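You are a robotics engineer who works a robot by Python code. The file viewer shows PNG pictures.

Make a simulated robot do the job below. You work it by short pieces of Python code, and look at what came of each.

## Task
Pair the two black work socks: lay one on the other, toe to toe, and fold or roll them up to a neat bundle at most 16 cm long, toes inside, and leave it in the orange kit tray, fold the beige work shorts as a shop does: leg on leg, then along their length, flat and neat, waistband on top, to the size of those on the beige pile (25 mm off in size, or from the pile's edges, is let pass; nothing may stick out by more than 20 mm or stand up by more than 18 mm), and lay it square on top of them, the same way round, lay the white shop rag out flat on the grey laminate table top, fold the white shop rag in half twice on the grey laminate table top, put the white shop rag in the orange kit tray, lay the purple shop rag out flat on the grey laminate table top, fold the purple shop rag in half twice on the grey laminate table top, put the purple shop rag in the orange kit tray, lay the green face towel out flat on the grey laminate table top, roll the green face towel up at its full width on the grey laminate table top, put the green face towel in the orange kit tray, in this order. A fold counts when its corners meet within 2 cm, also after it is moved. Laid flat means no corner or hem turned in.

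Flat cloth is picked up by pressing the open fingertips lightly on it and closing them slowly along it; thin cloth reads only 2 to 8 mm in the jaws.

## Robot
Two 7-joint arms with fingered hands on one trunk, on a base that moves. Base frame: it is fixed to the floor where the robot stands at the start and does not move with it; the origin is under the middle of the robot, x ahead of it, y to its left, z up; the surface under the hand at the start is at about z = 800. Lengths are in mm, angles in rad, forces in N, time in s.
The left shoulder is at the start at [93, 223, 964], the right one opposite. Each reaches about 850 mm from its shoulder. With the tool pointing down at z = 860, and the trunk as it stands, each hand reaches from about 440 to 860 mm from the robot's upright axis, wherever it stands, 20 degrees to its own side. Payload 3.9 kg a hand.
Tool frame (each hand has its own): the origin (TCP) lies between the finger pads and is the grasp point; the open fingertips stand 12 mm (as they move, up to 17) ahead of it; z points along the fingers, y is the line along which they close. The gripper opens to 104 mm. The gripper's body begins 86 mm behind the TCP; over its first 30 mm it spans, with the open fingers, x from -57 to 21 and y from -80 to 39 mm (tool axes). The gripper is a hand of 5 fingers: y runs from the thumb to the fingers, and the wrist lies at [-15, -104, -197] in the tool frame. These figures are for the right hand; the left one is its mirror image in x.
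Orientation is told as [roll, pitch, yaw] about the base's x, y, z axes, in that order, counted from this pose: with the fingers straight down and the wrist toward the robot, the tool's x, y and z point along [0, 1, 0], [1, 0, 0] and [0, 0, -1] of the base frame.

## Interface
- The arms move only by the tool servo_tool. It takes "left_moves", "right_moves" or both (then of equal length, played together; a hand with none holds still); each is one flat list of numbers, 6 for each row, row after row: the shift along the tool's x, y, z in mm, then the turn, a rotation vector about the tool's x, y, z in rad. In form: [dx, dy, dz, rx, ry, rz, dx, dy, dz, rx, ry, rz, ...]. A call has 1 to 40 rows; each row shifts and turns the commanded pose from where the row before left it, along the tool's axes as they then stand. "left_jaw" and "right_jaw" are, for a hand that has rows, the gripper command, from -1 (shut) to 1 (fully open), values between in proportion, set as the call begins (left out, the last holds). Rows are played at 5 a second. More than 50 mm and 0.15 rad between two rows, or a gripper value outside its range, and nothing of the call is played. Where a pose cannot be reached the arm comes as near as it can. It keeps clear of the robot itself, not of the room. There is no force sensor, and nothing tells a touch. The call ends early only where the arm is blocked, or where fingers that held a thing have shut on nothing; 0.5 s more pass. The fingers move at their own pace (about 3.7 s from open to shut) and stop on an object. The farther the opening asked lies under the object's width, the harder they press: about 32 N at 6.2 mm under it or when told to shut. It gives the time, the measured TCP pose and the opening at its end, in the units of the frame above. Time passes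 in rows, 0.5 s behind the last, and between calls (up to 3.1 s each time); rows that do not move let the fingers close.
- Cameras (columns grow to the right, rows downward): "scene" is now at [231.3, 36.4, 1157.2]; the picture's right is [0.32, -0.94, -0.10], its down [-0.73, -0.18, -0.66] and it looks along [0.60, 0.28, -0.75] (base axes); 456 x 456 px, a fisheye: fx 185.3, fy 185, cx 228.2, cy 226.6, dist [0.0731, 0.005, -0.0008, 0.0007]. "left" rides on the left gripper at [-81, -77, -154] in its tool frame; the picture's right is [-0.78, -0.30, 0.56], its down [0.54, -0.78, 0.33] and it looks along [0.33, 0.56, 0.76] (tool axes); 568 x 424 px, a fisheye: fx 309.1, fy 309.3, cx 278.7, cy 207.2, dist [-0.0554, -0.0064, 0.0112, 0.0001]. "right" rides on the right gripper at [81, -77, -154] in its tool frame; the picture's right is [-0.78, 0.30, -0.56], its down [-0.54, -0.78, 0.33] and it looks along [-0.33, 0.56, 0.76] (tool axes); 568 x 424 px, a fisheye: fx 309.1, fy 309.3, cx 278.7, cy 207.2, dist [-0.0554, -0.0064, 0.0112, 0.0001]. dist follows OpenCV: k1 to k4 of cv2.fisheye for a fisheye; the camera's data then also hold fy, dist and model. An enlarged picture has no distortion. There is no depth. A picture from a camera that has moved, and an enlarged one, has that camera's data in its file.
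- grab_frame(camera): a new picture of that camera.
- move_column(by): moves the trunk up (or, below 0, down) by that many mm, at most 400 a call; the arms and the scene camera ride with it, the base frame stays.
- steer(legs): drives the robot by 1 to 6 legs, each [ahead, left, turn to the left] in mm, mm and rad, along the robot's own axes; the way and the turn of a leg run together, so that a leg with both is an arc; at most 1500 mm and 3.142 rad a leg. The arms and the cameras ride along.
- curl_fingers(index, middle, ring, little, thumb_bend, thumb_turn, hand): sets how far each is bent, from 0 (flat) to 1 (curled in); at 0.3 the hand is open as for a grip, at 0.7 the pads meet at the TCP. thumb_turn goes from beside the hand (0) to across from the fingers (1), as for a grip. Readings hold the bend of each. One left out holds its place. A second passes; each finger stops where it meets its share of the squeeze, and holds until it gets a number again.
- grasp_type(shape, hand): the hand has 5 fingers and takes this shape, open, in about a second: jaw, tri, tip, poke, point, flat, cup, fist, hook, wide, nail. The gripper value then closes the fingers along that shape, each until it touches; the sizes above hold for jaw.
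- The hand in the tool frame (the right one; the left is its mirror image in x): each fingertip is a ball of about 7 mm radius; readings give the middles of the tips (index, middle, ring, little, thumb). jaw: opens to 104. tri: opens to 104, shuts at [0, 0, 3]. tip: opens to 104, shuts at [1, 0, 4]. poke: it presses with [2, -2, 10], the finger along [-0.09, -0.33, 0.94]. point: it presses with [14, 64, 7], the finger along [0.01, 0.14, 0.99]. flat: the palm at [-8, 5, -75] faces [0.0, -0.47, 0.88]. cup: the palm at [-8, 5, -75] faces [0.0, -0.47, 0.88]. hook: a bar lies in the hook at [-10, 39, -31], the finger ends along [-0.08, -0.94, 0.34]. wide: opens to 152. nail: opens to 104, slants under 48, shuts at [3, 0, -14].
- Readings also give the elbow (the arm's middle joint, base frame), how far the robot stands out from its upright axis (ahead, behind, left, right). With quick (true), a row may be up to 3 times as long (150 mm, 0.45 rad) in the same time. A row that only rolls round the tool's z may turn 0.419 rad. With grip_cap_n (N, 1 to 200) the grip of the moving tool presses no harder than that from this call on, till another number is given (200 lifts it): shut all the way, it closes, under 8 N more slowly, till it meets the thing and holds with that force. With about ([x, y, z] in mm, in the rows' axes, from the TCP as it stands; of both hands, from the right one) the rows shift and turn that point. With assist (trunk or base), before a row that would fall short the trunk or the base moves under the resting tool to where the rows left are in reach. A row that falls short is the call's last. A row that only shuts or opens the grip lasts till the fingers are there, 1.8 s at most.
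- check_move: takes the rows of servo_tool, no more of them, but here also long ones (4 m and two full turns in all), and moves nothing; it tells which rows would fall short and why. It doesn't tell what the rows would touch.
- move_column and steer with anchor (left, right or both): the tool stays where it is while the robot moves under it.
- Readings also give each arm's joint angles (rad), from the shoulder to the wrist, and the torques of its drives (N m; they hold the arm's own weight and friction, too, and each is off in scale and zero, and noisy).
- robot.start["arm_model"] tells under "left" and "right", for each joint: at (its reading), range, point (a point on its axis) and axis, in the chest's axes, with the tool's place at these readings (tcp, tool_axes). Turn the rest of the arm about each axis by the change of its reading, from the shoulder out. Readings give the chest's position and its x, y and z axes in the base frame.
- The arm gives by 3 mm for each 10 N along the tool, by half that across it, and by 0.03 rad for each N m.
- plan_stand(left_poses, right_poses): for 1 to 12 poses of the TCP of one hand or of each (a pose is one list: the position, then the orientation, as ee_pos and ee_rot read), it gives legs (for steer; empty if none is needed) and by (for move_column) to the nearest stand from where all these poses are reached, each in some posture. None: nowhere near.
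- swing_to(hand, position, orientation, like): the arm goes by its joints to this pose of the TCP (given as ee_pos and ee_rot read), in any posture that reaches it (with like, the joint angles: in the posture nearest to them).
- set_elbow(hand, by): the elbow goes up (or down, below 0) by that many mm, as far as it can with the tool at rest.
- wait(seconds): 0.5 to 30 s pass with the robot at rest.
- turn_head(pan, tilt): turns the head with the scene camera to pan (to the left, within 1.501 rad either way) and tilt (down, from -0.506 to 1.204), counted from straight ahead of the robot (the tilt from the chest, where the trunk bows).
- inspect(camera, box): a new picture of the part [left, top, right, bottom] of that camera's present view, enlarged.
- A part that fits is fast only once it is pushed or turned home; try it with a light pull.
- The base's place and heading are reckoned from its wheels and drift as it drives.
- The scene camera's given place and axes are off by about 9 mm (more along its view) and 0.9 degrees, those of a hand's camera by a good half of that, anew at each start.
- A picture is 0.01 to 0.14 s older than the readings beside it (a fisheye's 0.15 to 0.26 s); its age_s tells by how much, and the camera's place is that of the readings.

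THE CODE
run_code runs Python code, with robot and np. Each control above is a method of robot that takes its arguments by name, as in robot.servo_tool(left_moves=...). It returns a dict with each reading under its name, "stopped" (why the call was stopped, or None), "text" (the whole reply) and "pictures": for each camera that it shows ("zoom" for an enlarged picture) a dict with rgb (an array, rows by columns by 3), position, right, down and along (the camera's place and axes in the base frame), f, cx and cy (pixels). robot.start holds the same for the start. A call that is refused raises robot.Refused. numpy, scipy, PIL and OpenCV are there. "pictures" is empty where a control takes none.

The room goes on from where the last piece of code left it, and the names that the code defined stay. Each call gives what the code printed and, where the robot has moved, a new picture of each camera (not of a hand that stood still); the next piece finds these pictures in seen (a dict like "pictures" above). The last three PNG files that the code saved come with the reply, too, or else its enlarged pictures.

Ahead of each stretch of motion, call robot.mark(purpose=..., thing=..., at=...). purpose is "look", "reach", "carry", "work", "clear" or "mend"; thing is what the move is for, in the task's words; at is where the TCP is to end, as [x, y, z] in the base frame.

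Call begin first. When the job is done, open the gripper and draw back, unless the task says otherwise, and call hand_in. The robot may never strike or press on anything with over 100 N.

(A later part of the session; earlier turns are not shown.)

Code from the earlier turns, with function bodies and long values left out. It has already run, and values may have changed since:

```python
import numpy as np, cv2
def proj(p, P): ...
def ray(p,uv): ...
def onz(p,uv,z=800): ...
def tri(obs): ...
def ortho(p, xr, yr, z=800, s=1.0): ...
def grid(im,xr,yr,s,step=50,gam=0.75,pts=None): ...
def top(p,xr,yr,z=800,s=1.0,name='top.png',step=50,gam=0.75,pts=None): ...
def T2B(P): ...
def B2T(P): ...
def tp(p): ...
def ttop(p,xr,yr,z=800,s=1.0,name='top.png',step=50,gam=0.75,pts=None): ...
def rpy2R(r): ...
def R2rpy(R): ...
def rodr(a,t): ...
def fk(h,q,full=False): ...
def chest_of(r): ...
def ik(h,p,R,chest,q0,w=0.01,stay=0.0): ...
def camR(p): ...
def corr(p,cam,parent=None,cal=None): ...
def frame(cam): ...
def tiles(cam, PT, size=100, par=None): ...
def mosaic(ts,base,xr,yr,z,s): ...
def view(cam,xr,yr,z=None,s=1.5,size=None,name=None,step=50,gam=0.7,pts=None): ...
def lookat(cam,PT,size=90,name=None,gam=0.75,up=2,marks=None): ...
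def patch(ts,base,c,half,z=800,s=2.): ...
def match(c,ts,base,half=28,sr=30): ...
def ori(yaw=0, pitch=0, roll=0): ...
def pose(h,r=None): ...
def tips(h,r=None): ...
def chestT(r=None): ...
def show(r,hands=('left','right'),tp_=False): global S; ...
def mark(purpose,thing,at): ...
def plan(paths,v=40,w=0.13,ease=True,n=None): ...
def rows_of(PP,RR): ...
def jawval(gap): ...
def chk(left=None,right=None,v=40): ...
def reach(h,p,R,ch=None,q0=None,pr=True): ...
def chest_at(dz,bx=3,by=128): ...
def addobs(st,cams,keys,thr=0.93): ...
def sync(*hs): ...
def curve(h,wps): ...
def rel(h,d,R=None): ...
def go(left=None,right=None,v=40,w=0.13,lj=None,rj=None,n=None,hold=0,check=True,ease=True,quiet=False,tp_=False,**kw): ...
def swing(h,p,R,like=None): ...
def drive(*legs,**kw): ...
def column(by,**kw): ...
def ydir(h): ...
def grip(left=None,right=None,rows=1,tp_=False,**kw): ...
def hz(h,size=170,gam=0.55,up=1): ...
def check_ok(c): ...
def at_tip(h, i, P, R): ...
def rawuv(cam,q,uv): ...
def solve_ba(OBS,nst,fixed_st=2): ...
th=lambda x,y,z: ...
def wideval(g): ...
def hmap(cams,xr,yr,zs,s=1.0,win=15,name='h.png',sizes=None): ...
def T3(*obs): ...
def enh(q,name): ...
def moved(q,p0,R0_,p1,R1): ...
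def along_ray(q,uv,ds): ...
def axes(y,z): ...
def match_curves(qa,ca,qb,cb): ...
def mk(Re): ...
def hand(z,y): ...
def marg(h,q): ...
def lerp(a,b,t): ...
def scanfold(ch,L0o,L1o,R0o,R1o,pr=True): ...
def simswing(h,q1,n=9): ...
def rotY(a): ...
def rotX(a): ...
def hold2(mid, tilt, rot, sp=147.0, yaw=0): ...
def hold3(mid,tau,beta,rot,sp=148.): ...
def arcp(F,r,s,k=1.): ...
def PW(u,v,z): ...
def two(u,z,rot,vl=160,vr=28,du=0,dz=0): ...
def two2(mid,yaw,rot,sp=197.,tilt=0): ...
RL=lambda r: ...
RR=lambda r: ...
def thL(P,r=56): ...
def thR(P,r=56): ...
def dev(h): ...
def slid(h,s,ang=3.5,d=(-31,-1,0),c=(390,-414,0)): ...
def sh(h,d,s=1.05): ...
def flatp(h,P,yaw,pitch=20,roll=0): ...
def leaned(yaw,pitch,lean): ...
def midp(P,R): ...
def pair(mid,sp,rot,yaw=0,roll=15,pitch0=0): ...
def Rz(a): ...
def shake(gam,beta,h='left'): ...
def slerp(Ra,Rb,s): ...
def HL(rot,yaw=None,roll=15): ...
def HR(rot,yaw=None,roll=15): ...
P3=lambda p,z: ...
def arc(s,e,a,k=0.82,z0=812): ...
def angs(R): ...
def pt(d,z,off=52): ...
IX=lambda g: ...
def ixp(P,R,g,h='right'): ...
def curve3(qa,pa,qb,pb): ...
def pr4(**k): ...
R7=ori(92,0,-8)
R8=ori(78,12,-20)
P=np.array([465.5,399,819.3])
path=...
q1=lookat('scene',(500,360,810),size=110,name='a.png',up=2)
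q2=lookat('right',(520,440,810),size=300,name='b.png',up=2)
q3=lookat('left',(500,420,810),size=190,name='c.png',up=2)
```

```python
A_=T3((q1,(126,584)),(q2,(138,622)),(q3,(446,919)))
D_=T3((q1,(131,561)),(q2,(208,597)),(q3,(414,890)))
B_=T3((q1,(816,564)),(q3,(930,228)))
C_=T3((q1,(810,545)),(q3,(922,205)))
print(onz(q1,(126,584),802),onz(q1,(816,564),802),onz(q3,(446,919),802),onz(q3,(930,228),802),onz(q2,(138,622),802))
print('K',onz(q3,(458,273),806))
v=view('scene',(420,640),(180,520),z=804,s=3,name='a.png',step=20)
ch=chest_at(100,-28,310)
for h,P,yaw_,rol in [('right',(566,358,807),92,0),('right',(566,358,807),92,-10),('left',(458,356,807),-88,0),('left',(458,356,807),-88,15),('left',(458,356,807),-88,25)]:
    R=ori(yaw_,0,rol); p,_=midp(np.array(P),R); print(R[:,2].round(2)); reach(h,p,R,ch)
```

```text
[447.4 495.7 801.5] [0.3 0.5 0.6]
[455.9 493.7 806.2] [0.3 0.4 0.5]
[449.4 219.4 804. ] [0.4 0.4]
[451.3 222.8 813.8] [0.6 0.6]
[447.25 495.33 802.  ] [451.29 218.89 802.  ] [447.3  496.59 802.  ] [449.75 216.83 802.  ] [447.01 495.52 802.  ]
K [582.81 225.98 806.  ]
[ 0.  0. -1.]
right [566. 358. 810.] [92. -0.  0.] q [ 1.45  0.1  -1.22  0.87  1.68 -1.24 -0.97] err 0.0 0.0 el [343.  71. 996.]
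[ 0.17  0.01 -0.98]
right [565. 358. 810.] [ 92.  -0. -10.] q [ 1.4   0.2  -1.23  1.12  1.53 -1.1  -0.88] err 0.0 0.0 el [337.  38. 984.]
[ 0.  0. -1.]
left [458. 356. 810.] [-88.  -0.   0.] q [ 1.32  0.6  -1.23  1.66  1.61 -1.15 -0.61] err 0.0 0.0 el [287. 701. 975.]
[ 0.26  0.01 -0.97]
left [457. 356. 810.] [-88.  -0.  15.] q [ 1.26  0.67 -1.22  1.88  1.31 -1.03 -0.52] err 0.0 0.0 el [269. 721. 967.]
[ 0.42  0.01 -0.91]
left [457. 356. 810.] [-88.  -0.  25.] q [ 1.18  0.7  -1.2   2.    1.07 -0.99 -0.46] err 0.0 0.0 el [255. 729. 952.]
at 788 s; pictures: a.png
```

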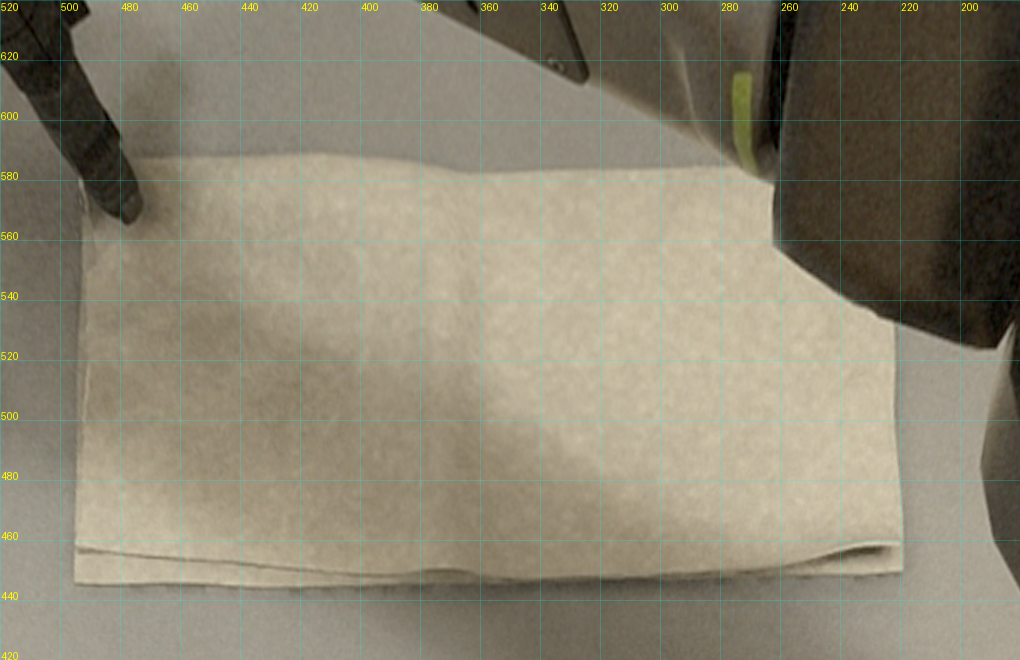

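```python
RR=ori(91,0,0); RL=ori(-89,0,15)
PR=np.array([566,361.5,0.]); PL=np.array([463,358,0.])
def z_(P,z): 
    Q=np.array(P,float).copy(); Q[2]=z; return Q
mark('reach','white shop rag',midp(z_(PR,820),RR)[0])
r=go(right=[midp([573,481,823],ori(28,-4,-8))],n=2,rj=jawval(38),hold=2,quiet=True)
r=go(right=[midp([571,470,850],ori(40,0,-6)),midp([568,410,850],ori(72,0,-3)),midp(z_(PR,840),RR),midp(z_(PR,830),RR),midp(z_(PR,820),RR)],
     left=[midp([466,615,922],ori(-38,13,-4)),midp([464,560,905],ori(-56,9,3)),midp([463,470,878],ori(-76,4,10)),midp([463,385,848],RL),midp(z_(PL,820),RL)],v=34,lj=jawval(38),hold=4)
for h in ('left','right'): print(tips(h)[[0,4]].round(1)); dev(h)
q1=lookat('scene',(500,360,810),size=110,name='a.png',up=2)
q2=lookat('right',(540,360,810),size=280,name='b.png',up=2)
q3=lookat('left',(470,360,810),size=280,name='c.png',up=2)
```

```text
t 793.0 stopped None baseT [-28. 310.] 0.001
  left [461.7 357.5 823.5] ypr [-89.    0.3  15.3] gap 34.6 q [ 1.5   0.7  -1.51  1.84  1.47 -0.85 -0.53] el [ 276.  729. 1029.]
  right [565.4 360.5 822.3] ypr [91.  -0.2 -0.1] gap 39.2 q [ 1.47  0.1  -1.28  0.86  1.73 -1.22 -0.95] el [ 339.   71. 1013.]
[[463.1 331.  819.1]
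 [461.9 385.3 820. ]]
[[564.4 386.6 818.3]
 [565.8 333.4 820. ]]
at 793 s; pictures: scene, right, left, a.png, b.png, c.png
```

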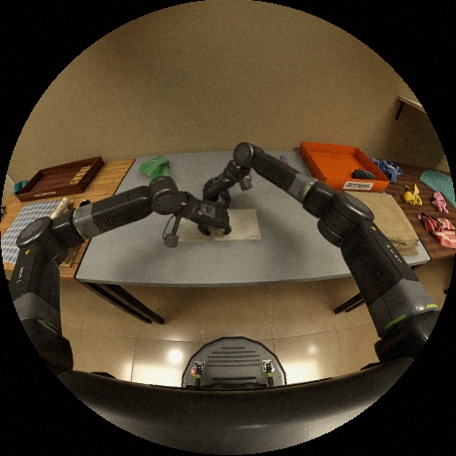

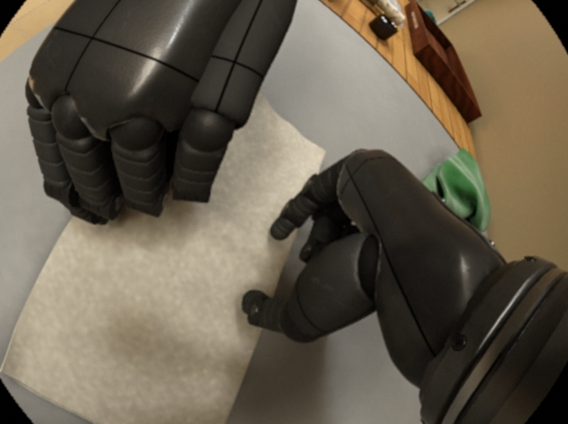

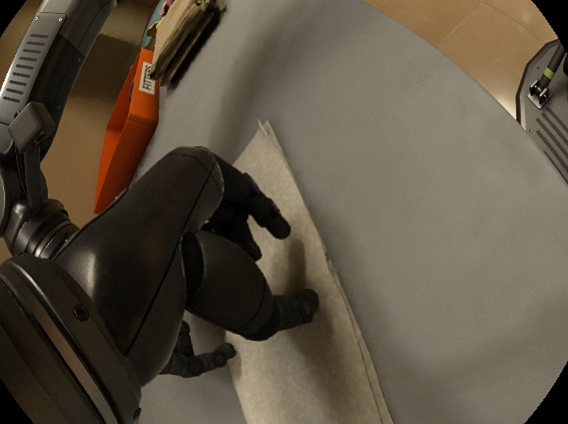

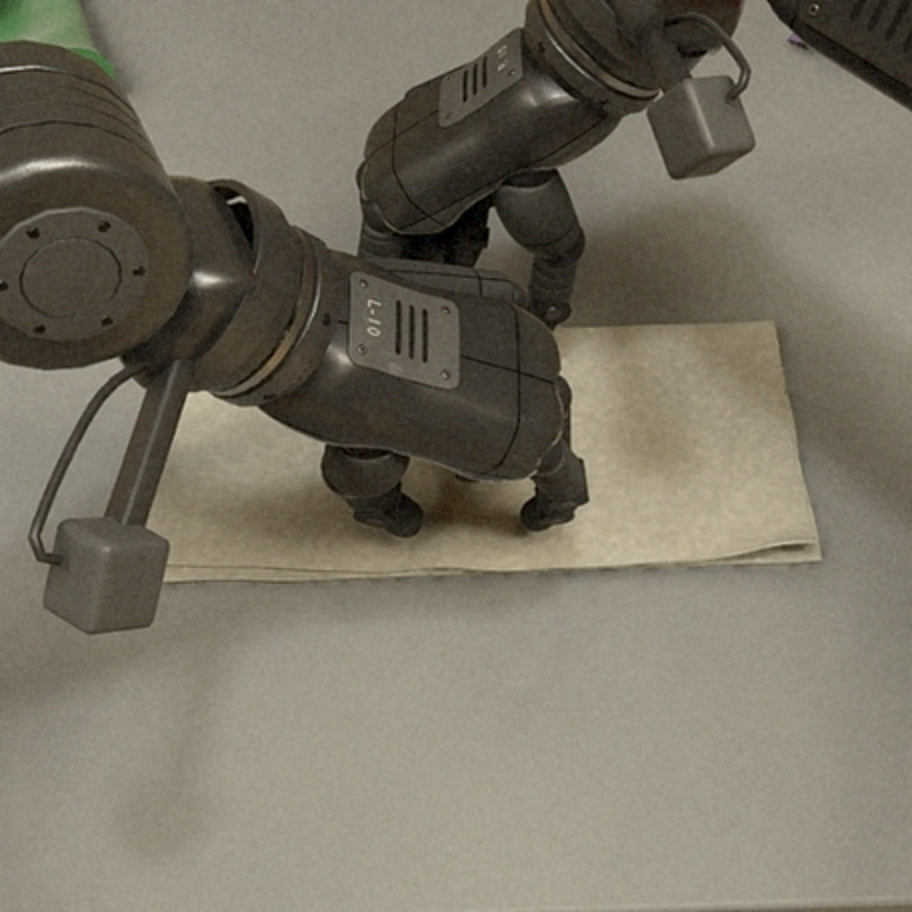

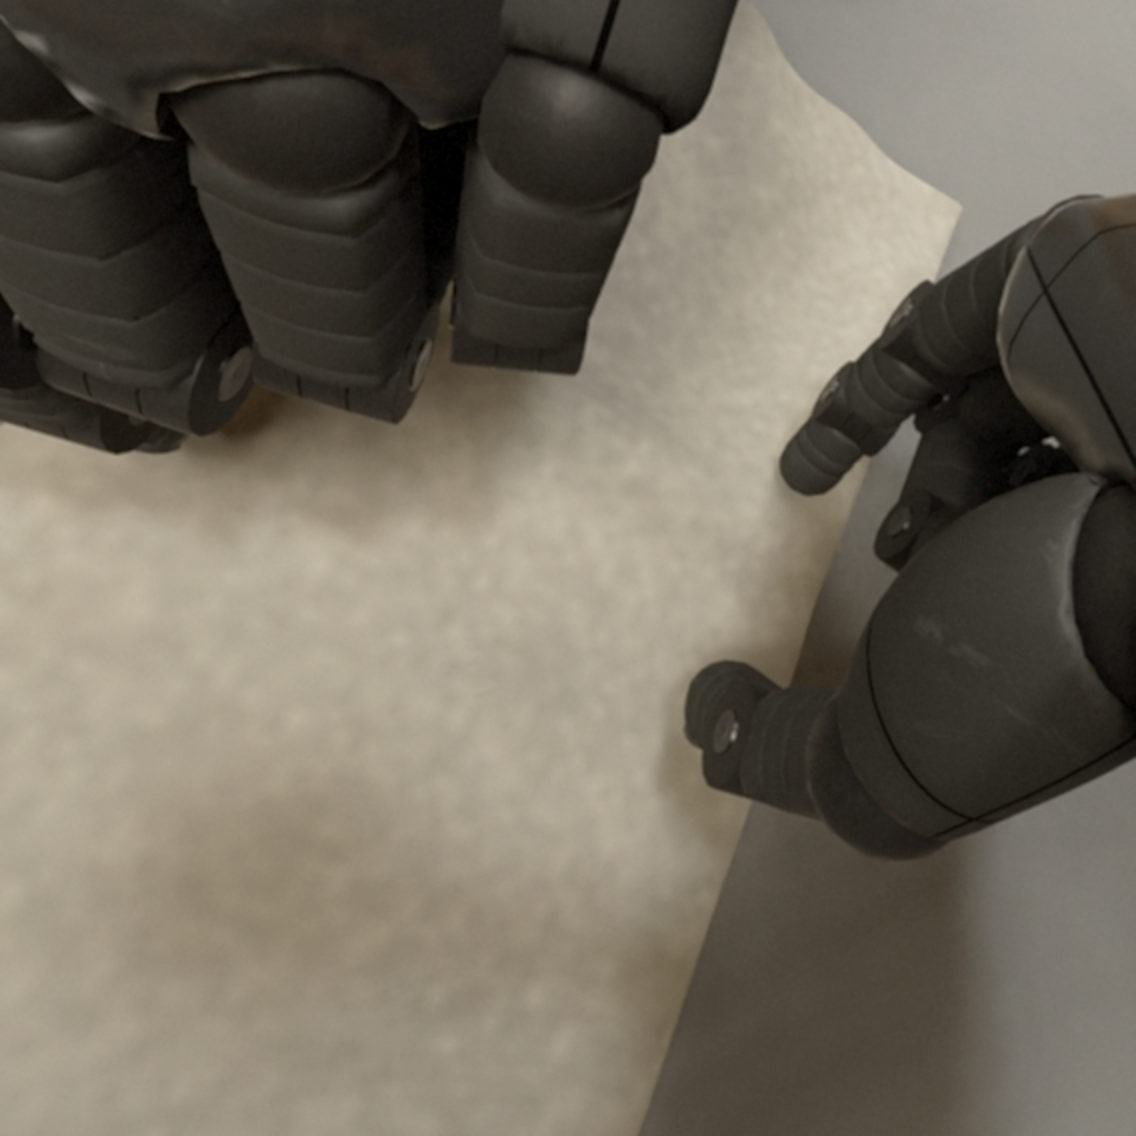

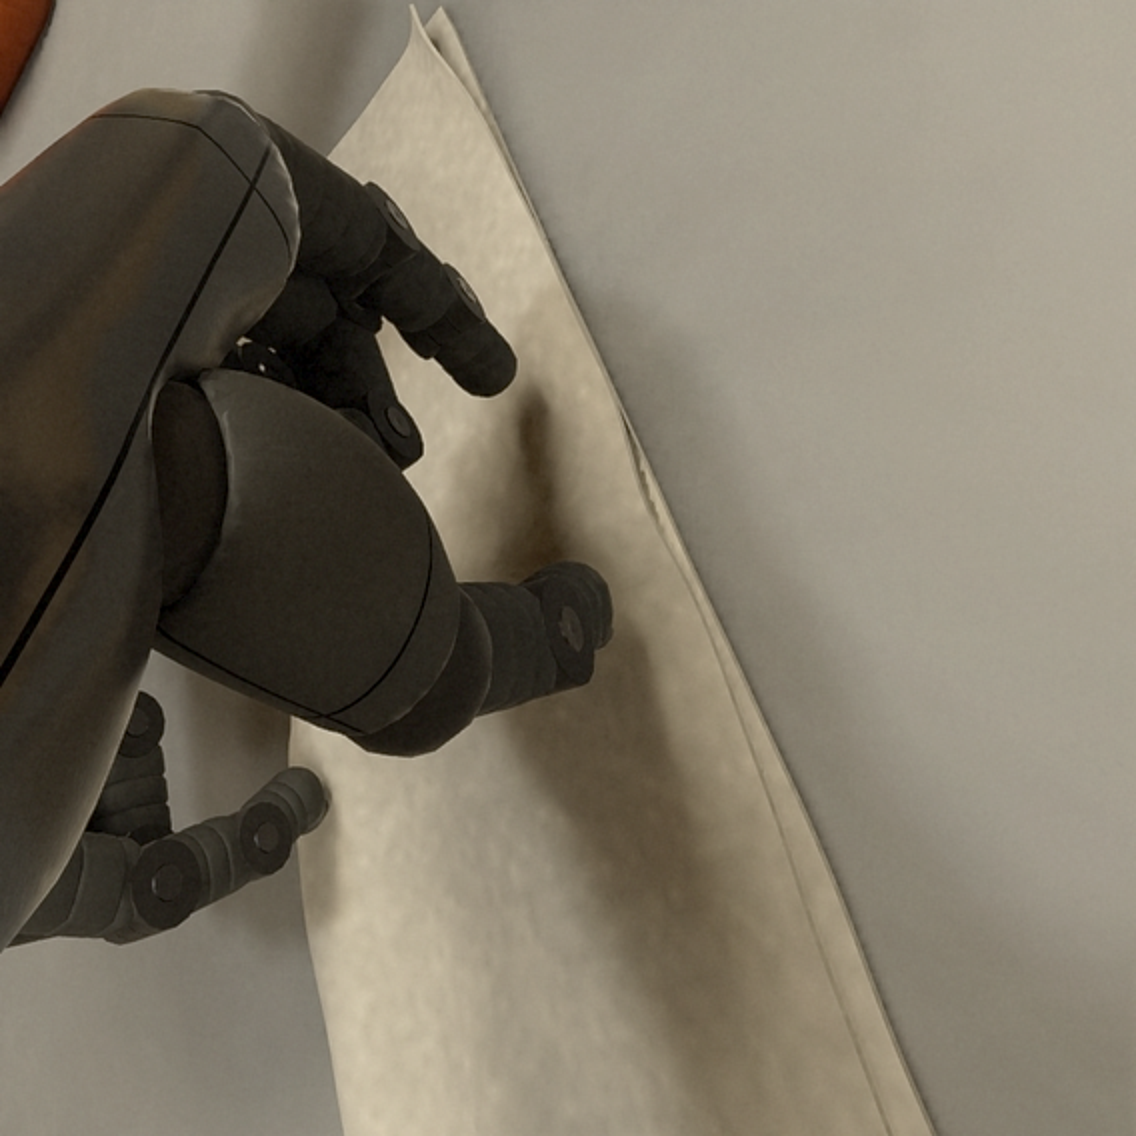

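```python
print('K',onz(q1,(775,321),806),'B',onz(q1,(821,560),802),'F',onz(q2,(962,207),808))
RR=ori(91,1.6,0); RL=ori(-89,0.7,15)
PR=np.array([567,362,0.]); PL=np.array([463,357.5,0.])
mark('work','white shop rag',midp(z_(PR,812),RR)[0])
r=go(right=[midp(z_(PR,812.2),RR)],left=[midp(z_(PL,811.8),RL)],n=4,hold=2,quiet=True)
for h in ('left','right'): print(tips(h)[[0,4]].round(1))
r=go(right=[midp(z_(PR,813.2),RR)],left=[midp(z_(PL,812.8),RL)],n=6,lj=-1,rj=-1,hold=6,grip_cap_n=9)
for h in ('left','right'): print(tips(h)[[0,4]].round(1))
q1=lookat('scene',(460,358,812),size=40,name='a.png',up=2)
q2=lookat('right',(560,360,812),size=150,name='b.png',up=2)
q3=lookat('left',(460,358,812),size=150,name='c.png',up=2)
```

```text
K [582.94 223.23 806.  ] B [450.71 218.43 802.  ] F [583.95 492.19 808.  ]
[[463.1 330.9 811.9]
 [461.9 385.2 812.2]]
[[564.9 387.3 811.3]
 [566.3 334.  811.6]]
t 798.9 stopped None baseT [-28. 310.] 0.001
  left [461.6 356.8 816.7] ypr [-89.    0.9  15.2] gap 0.0 q [ 1.48  0.7  -1.51  1.84  1.46 -0.84 -0.54] el [ 275.  729. 1025.]
  right [566.4 361.4 815.3] ypr [91.   1.3 -0.5] gap 0.0 q [ 1.45  0.11 -1.26  0.87  1.74 -1.2  -0.98] el [ 337.   70. 1006.]
[[460.5 354.8 812.3]
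 [463.  363.2 814.3]]
[[560.6 363.5 811.8]
 [568.6 357.9 812.1]]
at 801 s; pictures: scene, right, left, a.png, b.png, c.png
```

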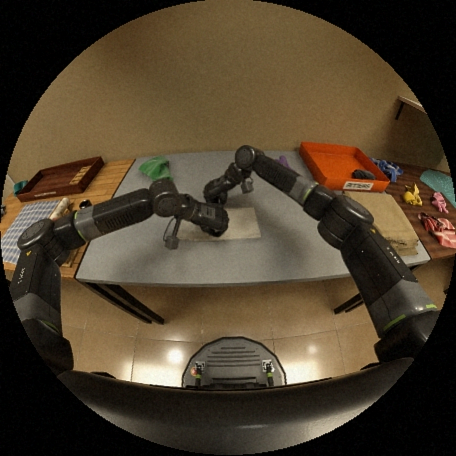

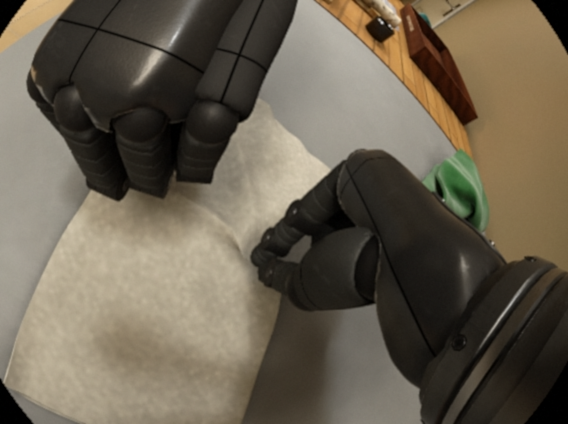

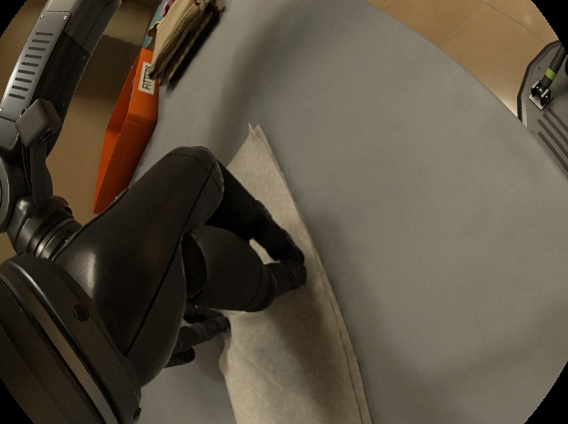

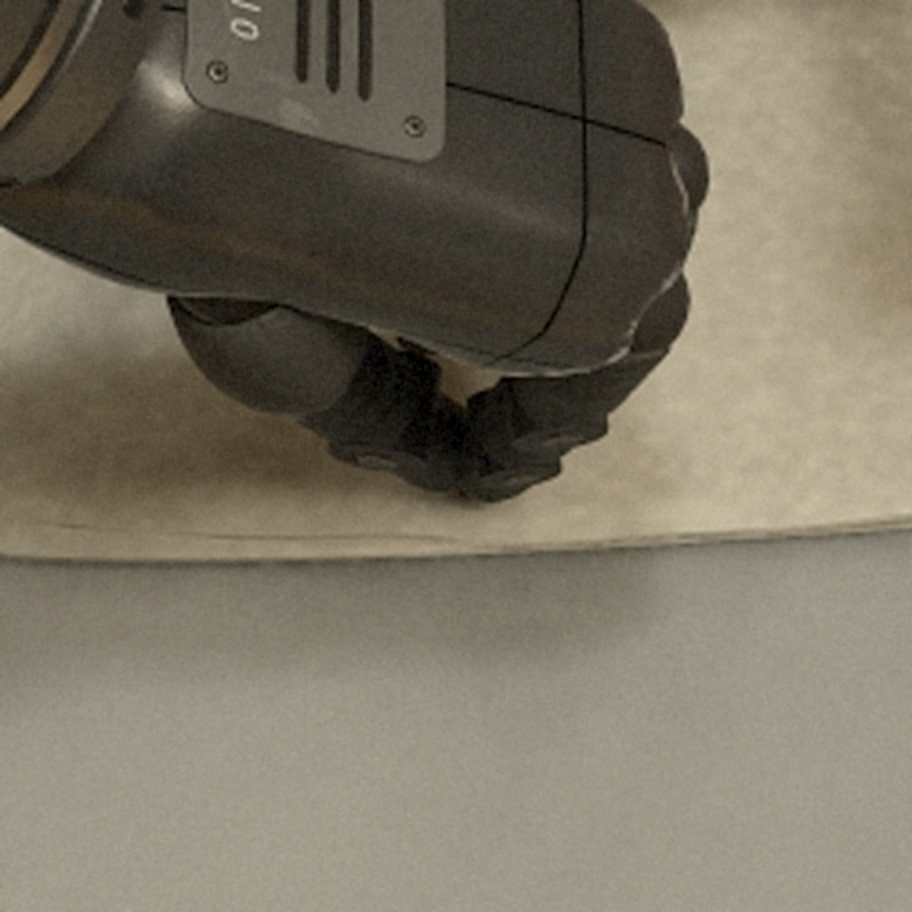

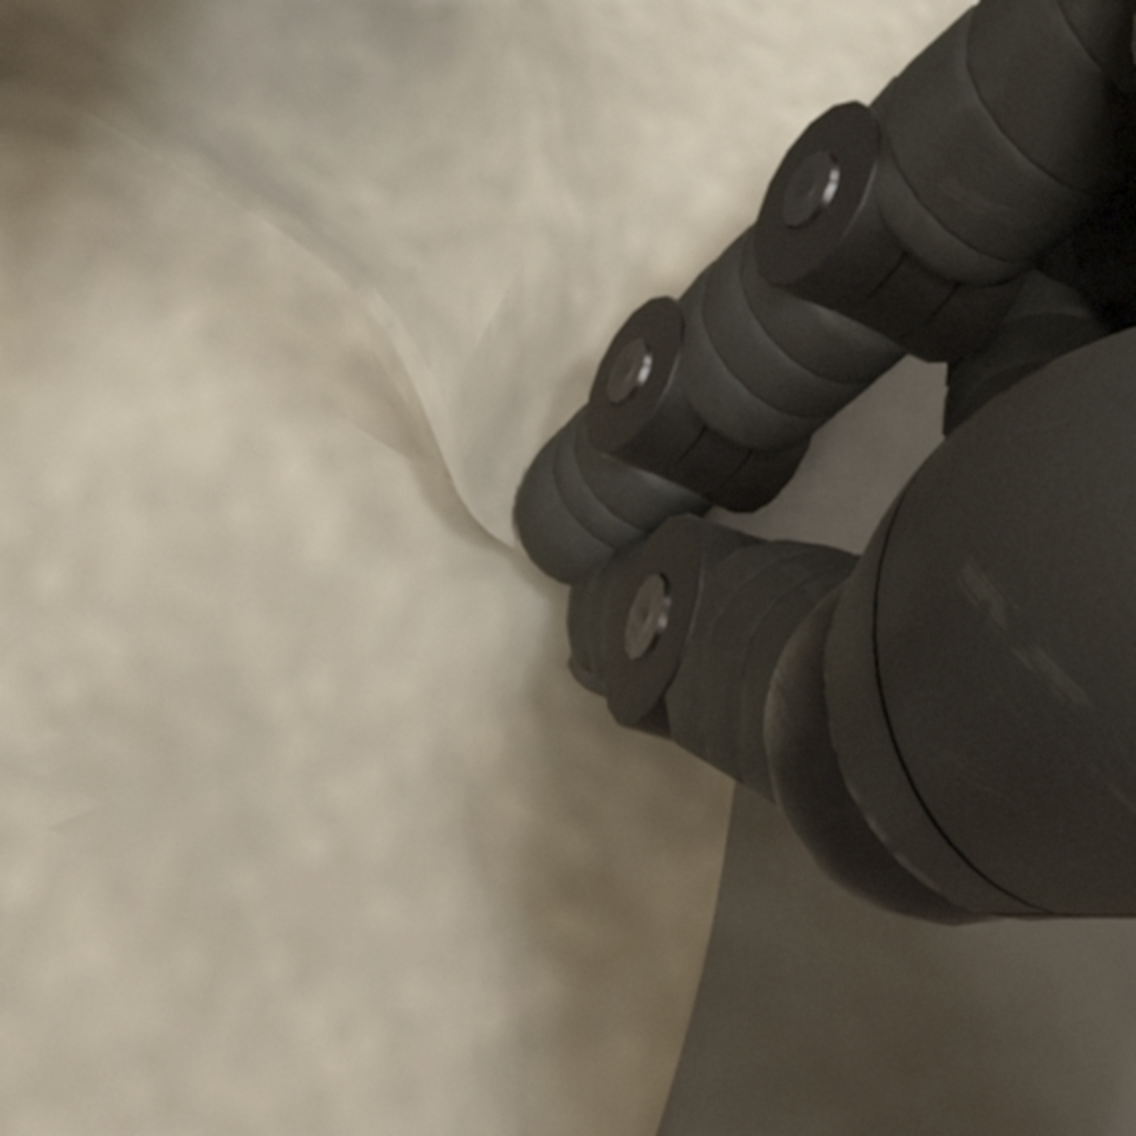

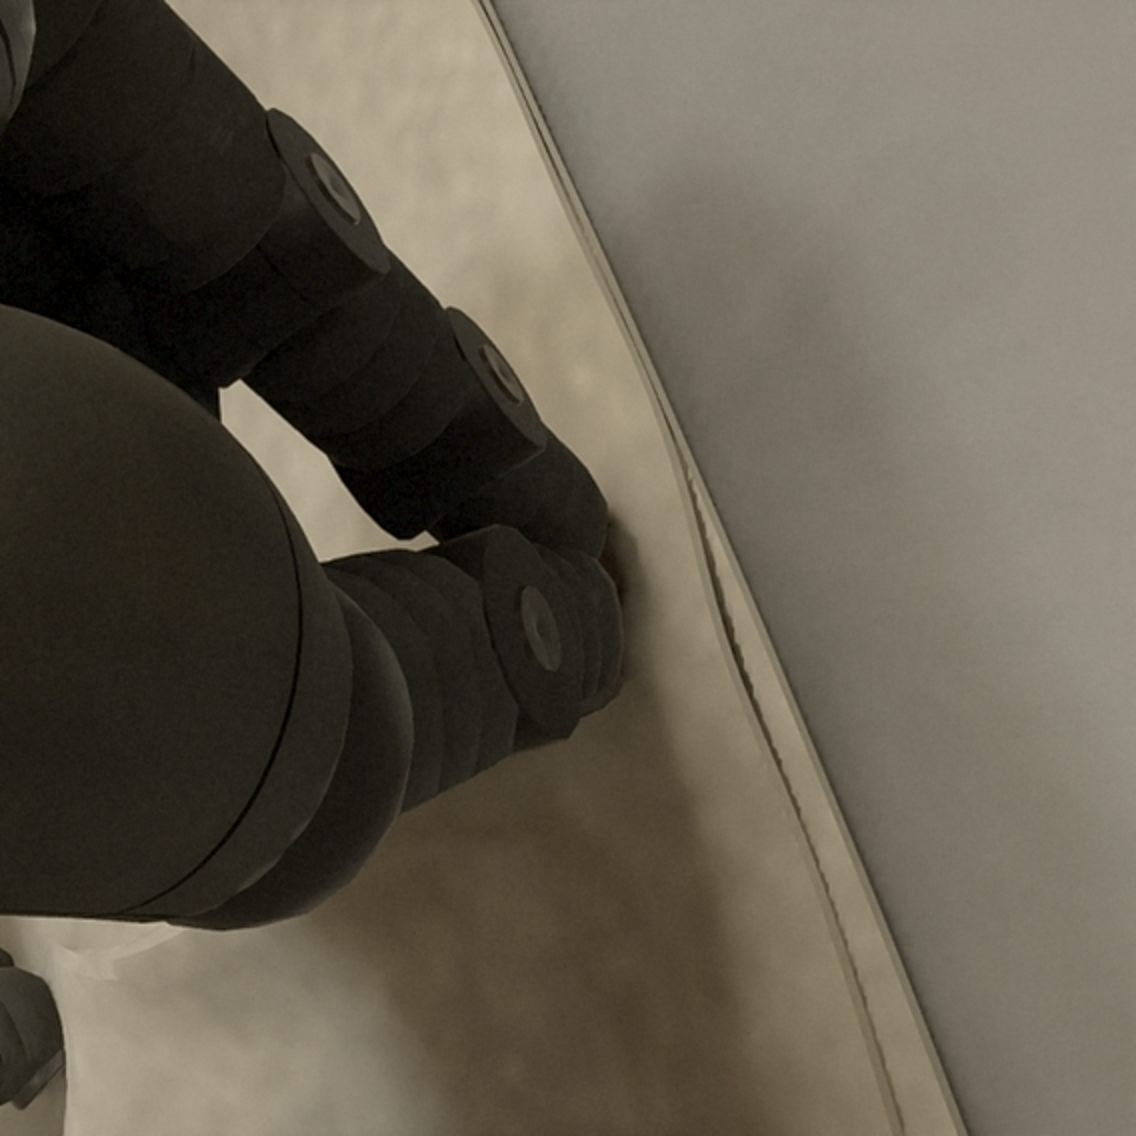

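```python
mark('mend','white shop rag',midp(z_(PR,820),RR)[0])
r=go(right=[midp(z_(PR,820),RR)],left=[midp(z_(PL,820),RL)],n=2,lj=jawval(38),rj=jawval(38),hold=5,quiet=True)
for h in ('left','right'): print(tips(h)[[0,4]].round(1))
q1=lookat('scene',(500,360,810),size=110,name='a.png',up=2)
q2=lookat('right',(540,360,810),size=400,name='b.png',up=2)
q3=lookat('left',(470,400,810),size=400,name='c.png',up=2)
```

```text
[[463.2 331.1 820.7]
 [462.  384.9 820.8]]
[[566.2 386.6 819.4]
 [567.5 333.7 818.9]]
at 802 s; pictures: scene, right, left, a.png, b.png, c.png
```

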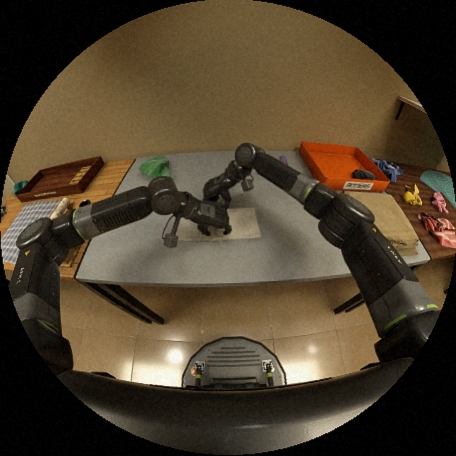

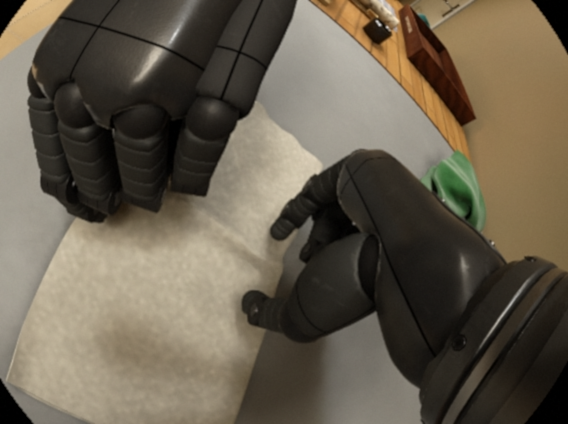

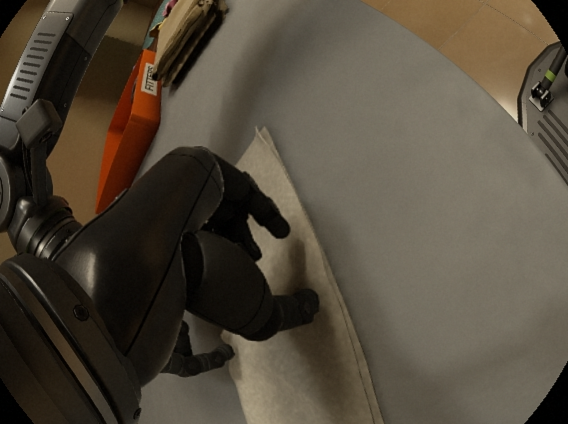

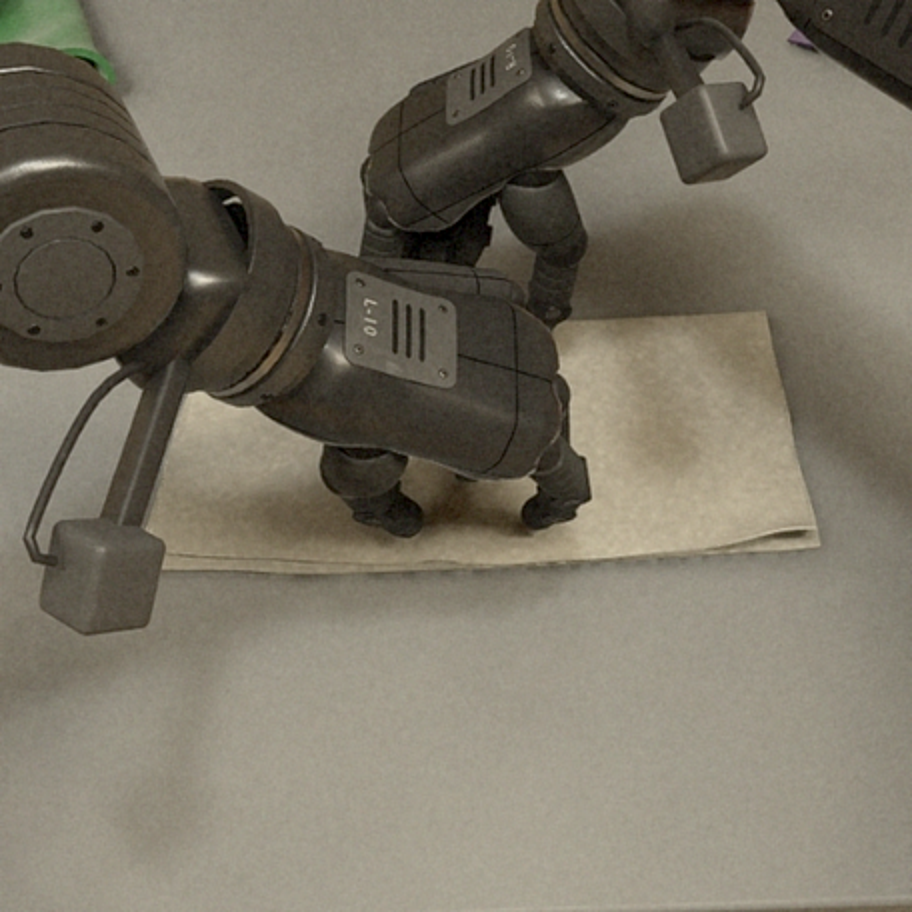

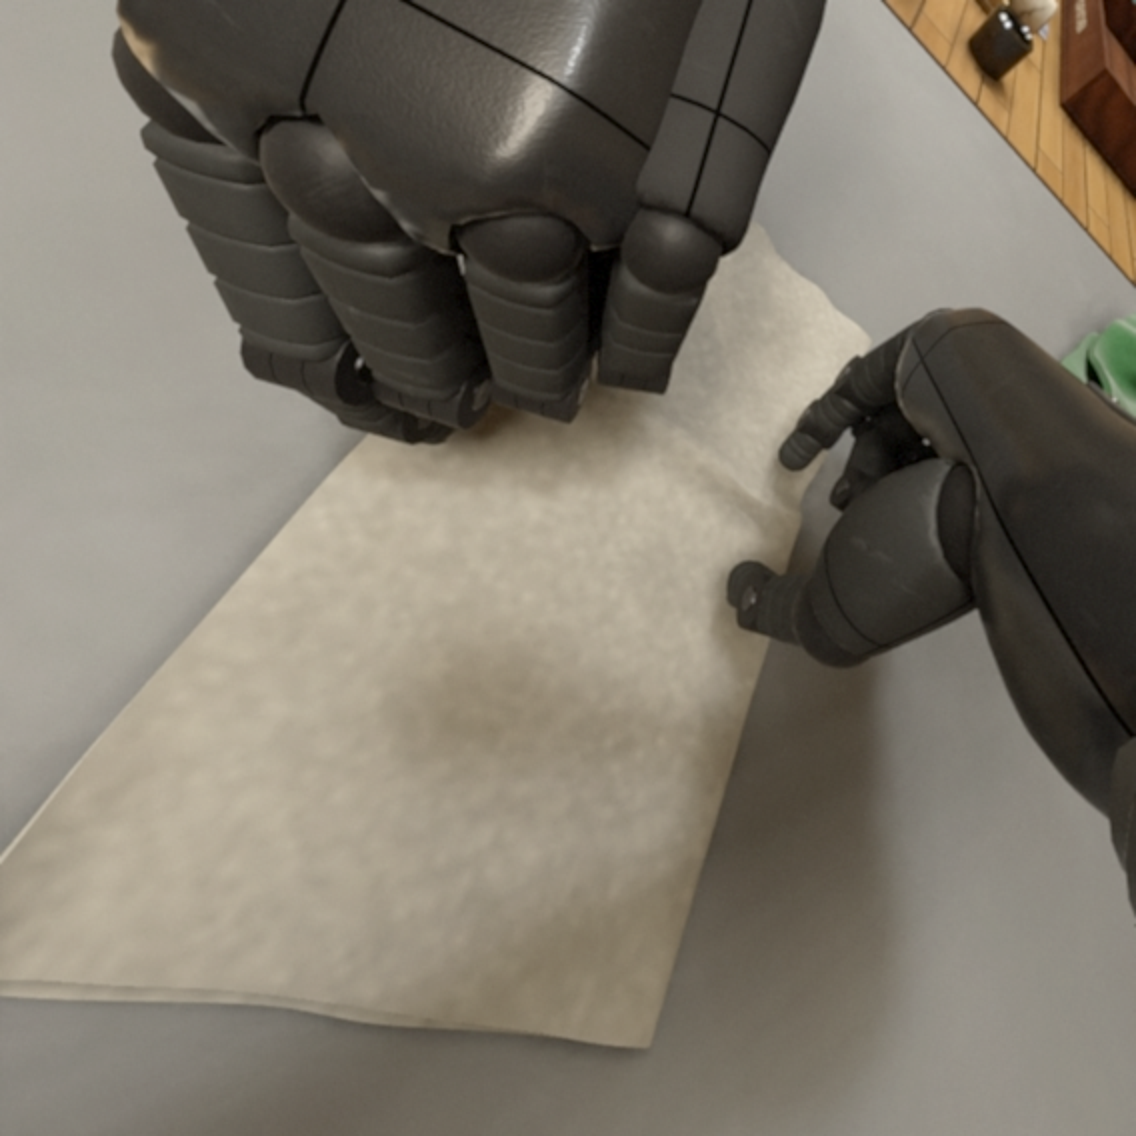

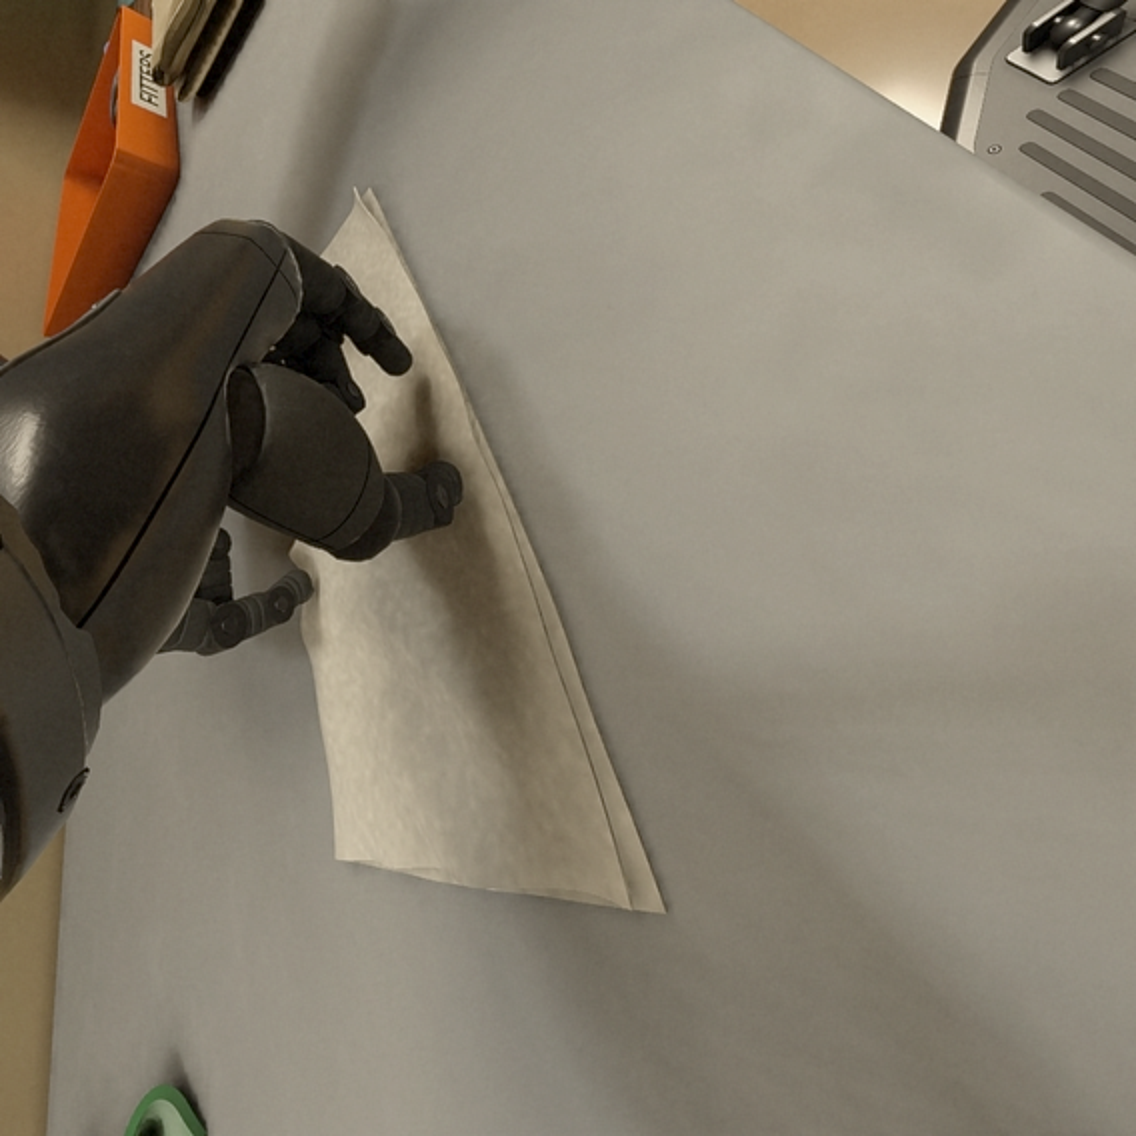

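```python
print('K',onz(q1,(766,311),806),onz(q2,(650,1047),806))
print('B',onz(q1,(819,547),802),onz(q3,(370,189),802))
print('A',onz(q3,(666,913),802),'D',onz(q3,(631,909),806))
print('F',onz(q3,(336,859),807),onz(q2,(870,338),807))
print('ridge',onz(q2,(800,512),813),onz(q2,(700,450),811), T3((q2,(800,512)),(q3,(290,552))))
```

```text
K [589.41 226.6  806.  ] [591.16 226.32 806.  ]
B [457.06 218.34 802.  ] [457.34 218.78 802.  ]
A [454.48 496.76 802.  ] D [461.   494.66 806.  ]
F [588.4  483.15 807.  ] [588.76 481.37 807.  ]
[579.1 369.8 812. ] [0.6 0.6]
ridge [579.16 369.89 813.  ] [533.37 370.04 811.  ] [579.14 369.84 812.03]
at 802 s; pictures: none, as the robot has not moved
```

```python
PR=np.array([568,362.5,0.]); PL=np.array([464,357.5,0.])
RR=ori(91,1.2,0)
mark('work','white shop rag',midp(z_(PR,809.5),RR)[0])
r=go(right=[midp(z_(PR,809.6),RR)],left=[midp(z_(PL,808.6),RL)],n=4,hold=2,quiet=True)
for h in ('left','right'): print(tips(h)[[0,4]].round(1))
r=grip(left=jawval(18),right=jawval(18),rows=3,grip_cap_n=10)
for h in ('left','right'): print(tips(h)[[0,4]].round(1))
q1=lookat('scene',(460,358,812),size=40,name='a.png',up=2)
q2=lookat('right',(560,360,812),size=170,name='b.png',up=2)
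q3=lookat('left',(460,358,812),size=150,name='c.png',up=2)
```

```text
[[464.3 331.1 810.1]
 [463.1 384.9 810.2]]
[[566.4 387.  810.3]
 [567.8 334.1 810.4]]
t 805.7 stopped None baseT [-28. 310.] 0.001
  left [462.4 356.9 813.6] ypr [-89.    0.9  15.2] gap 11.9 q [ 1.47  0.7  -1.51  1.83  1.46 -0.83 -0.54] el [ 275.  728. 1022.]
  right [567.1 361.9 813. ] ypr [91.1  0.8 -0.4] gap 12.3 q [ 1.45  0.1  -1.26  0.85  1.73 -1.2  -0.98] el [ 337.   73. 1006.]
[[461.4 349.  810.5]
 [462.8 368.2 811.8]]
[[566.8 372.2 810.2]
 [565.9 352.3 811. ]]
at 806 s; pictures: scene, right, left, a.png, b.png, c.png
```

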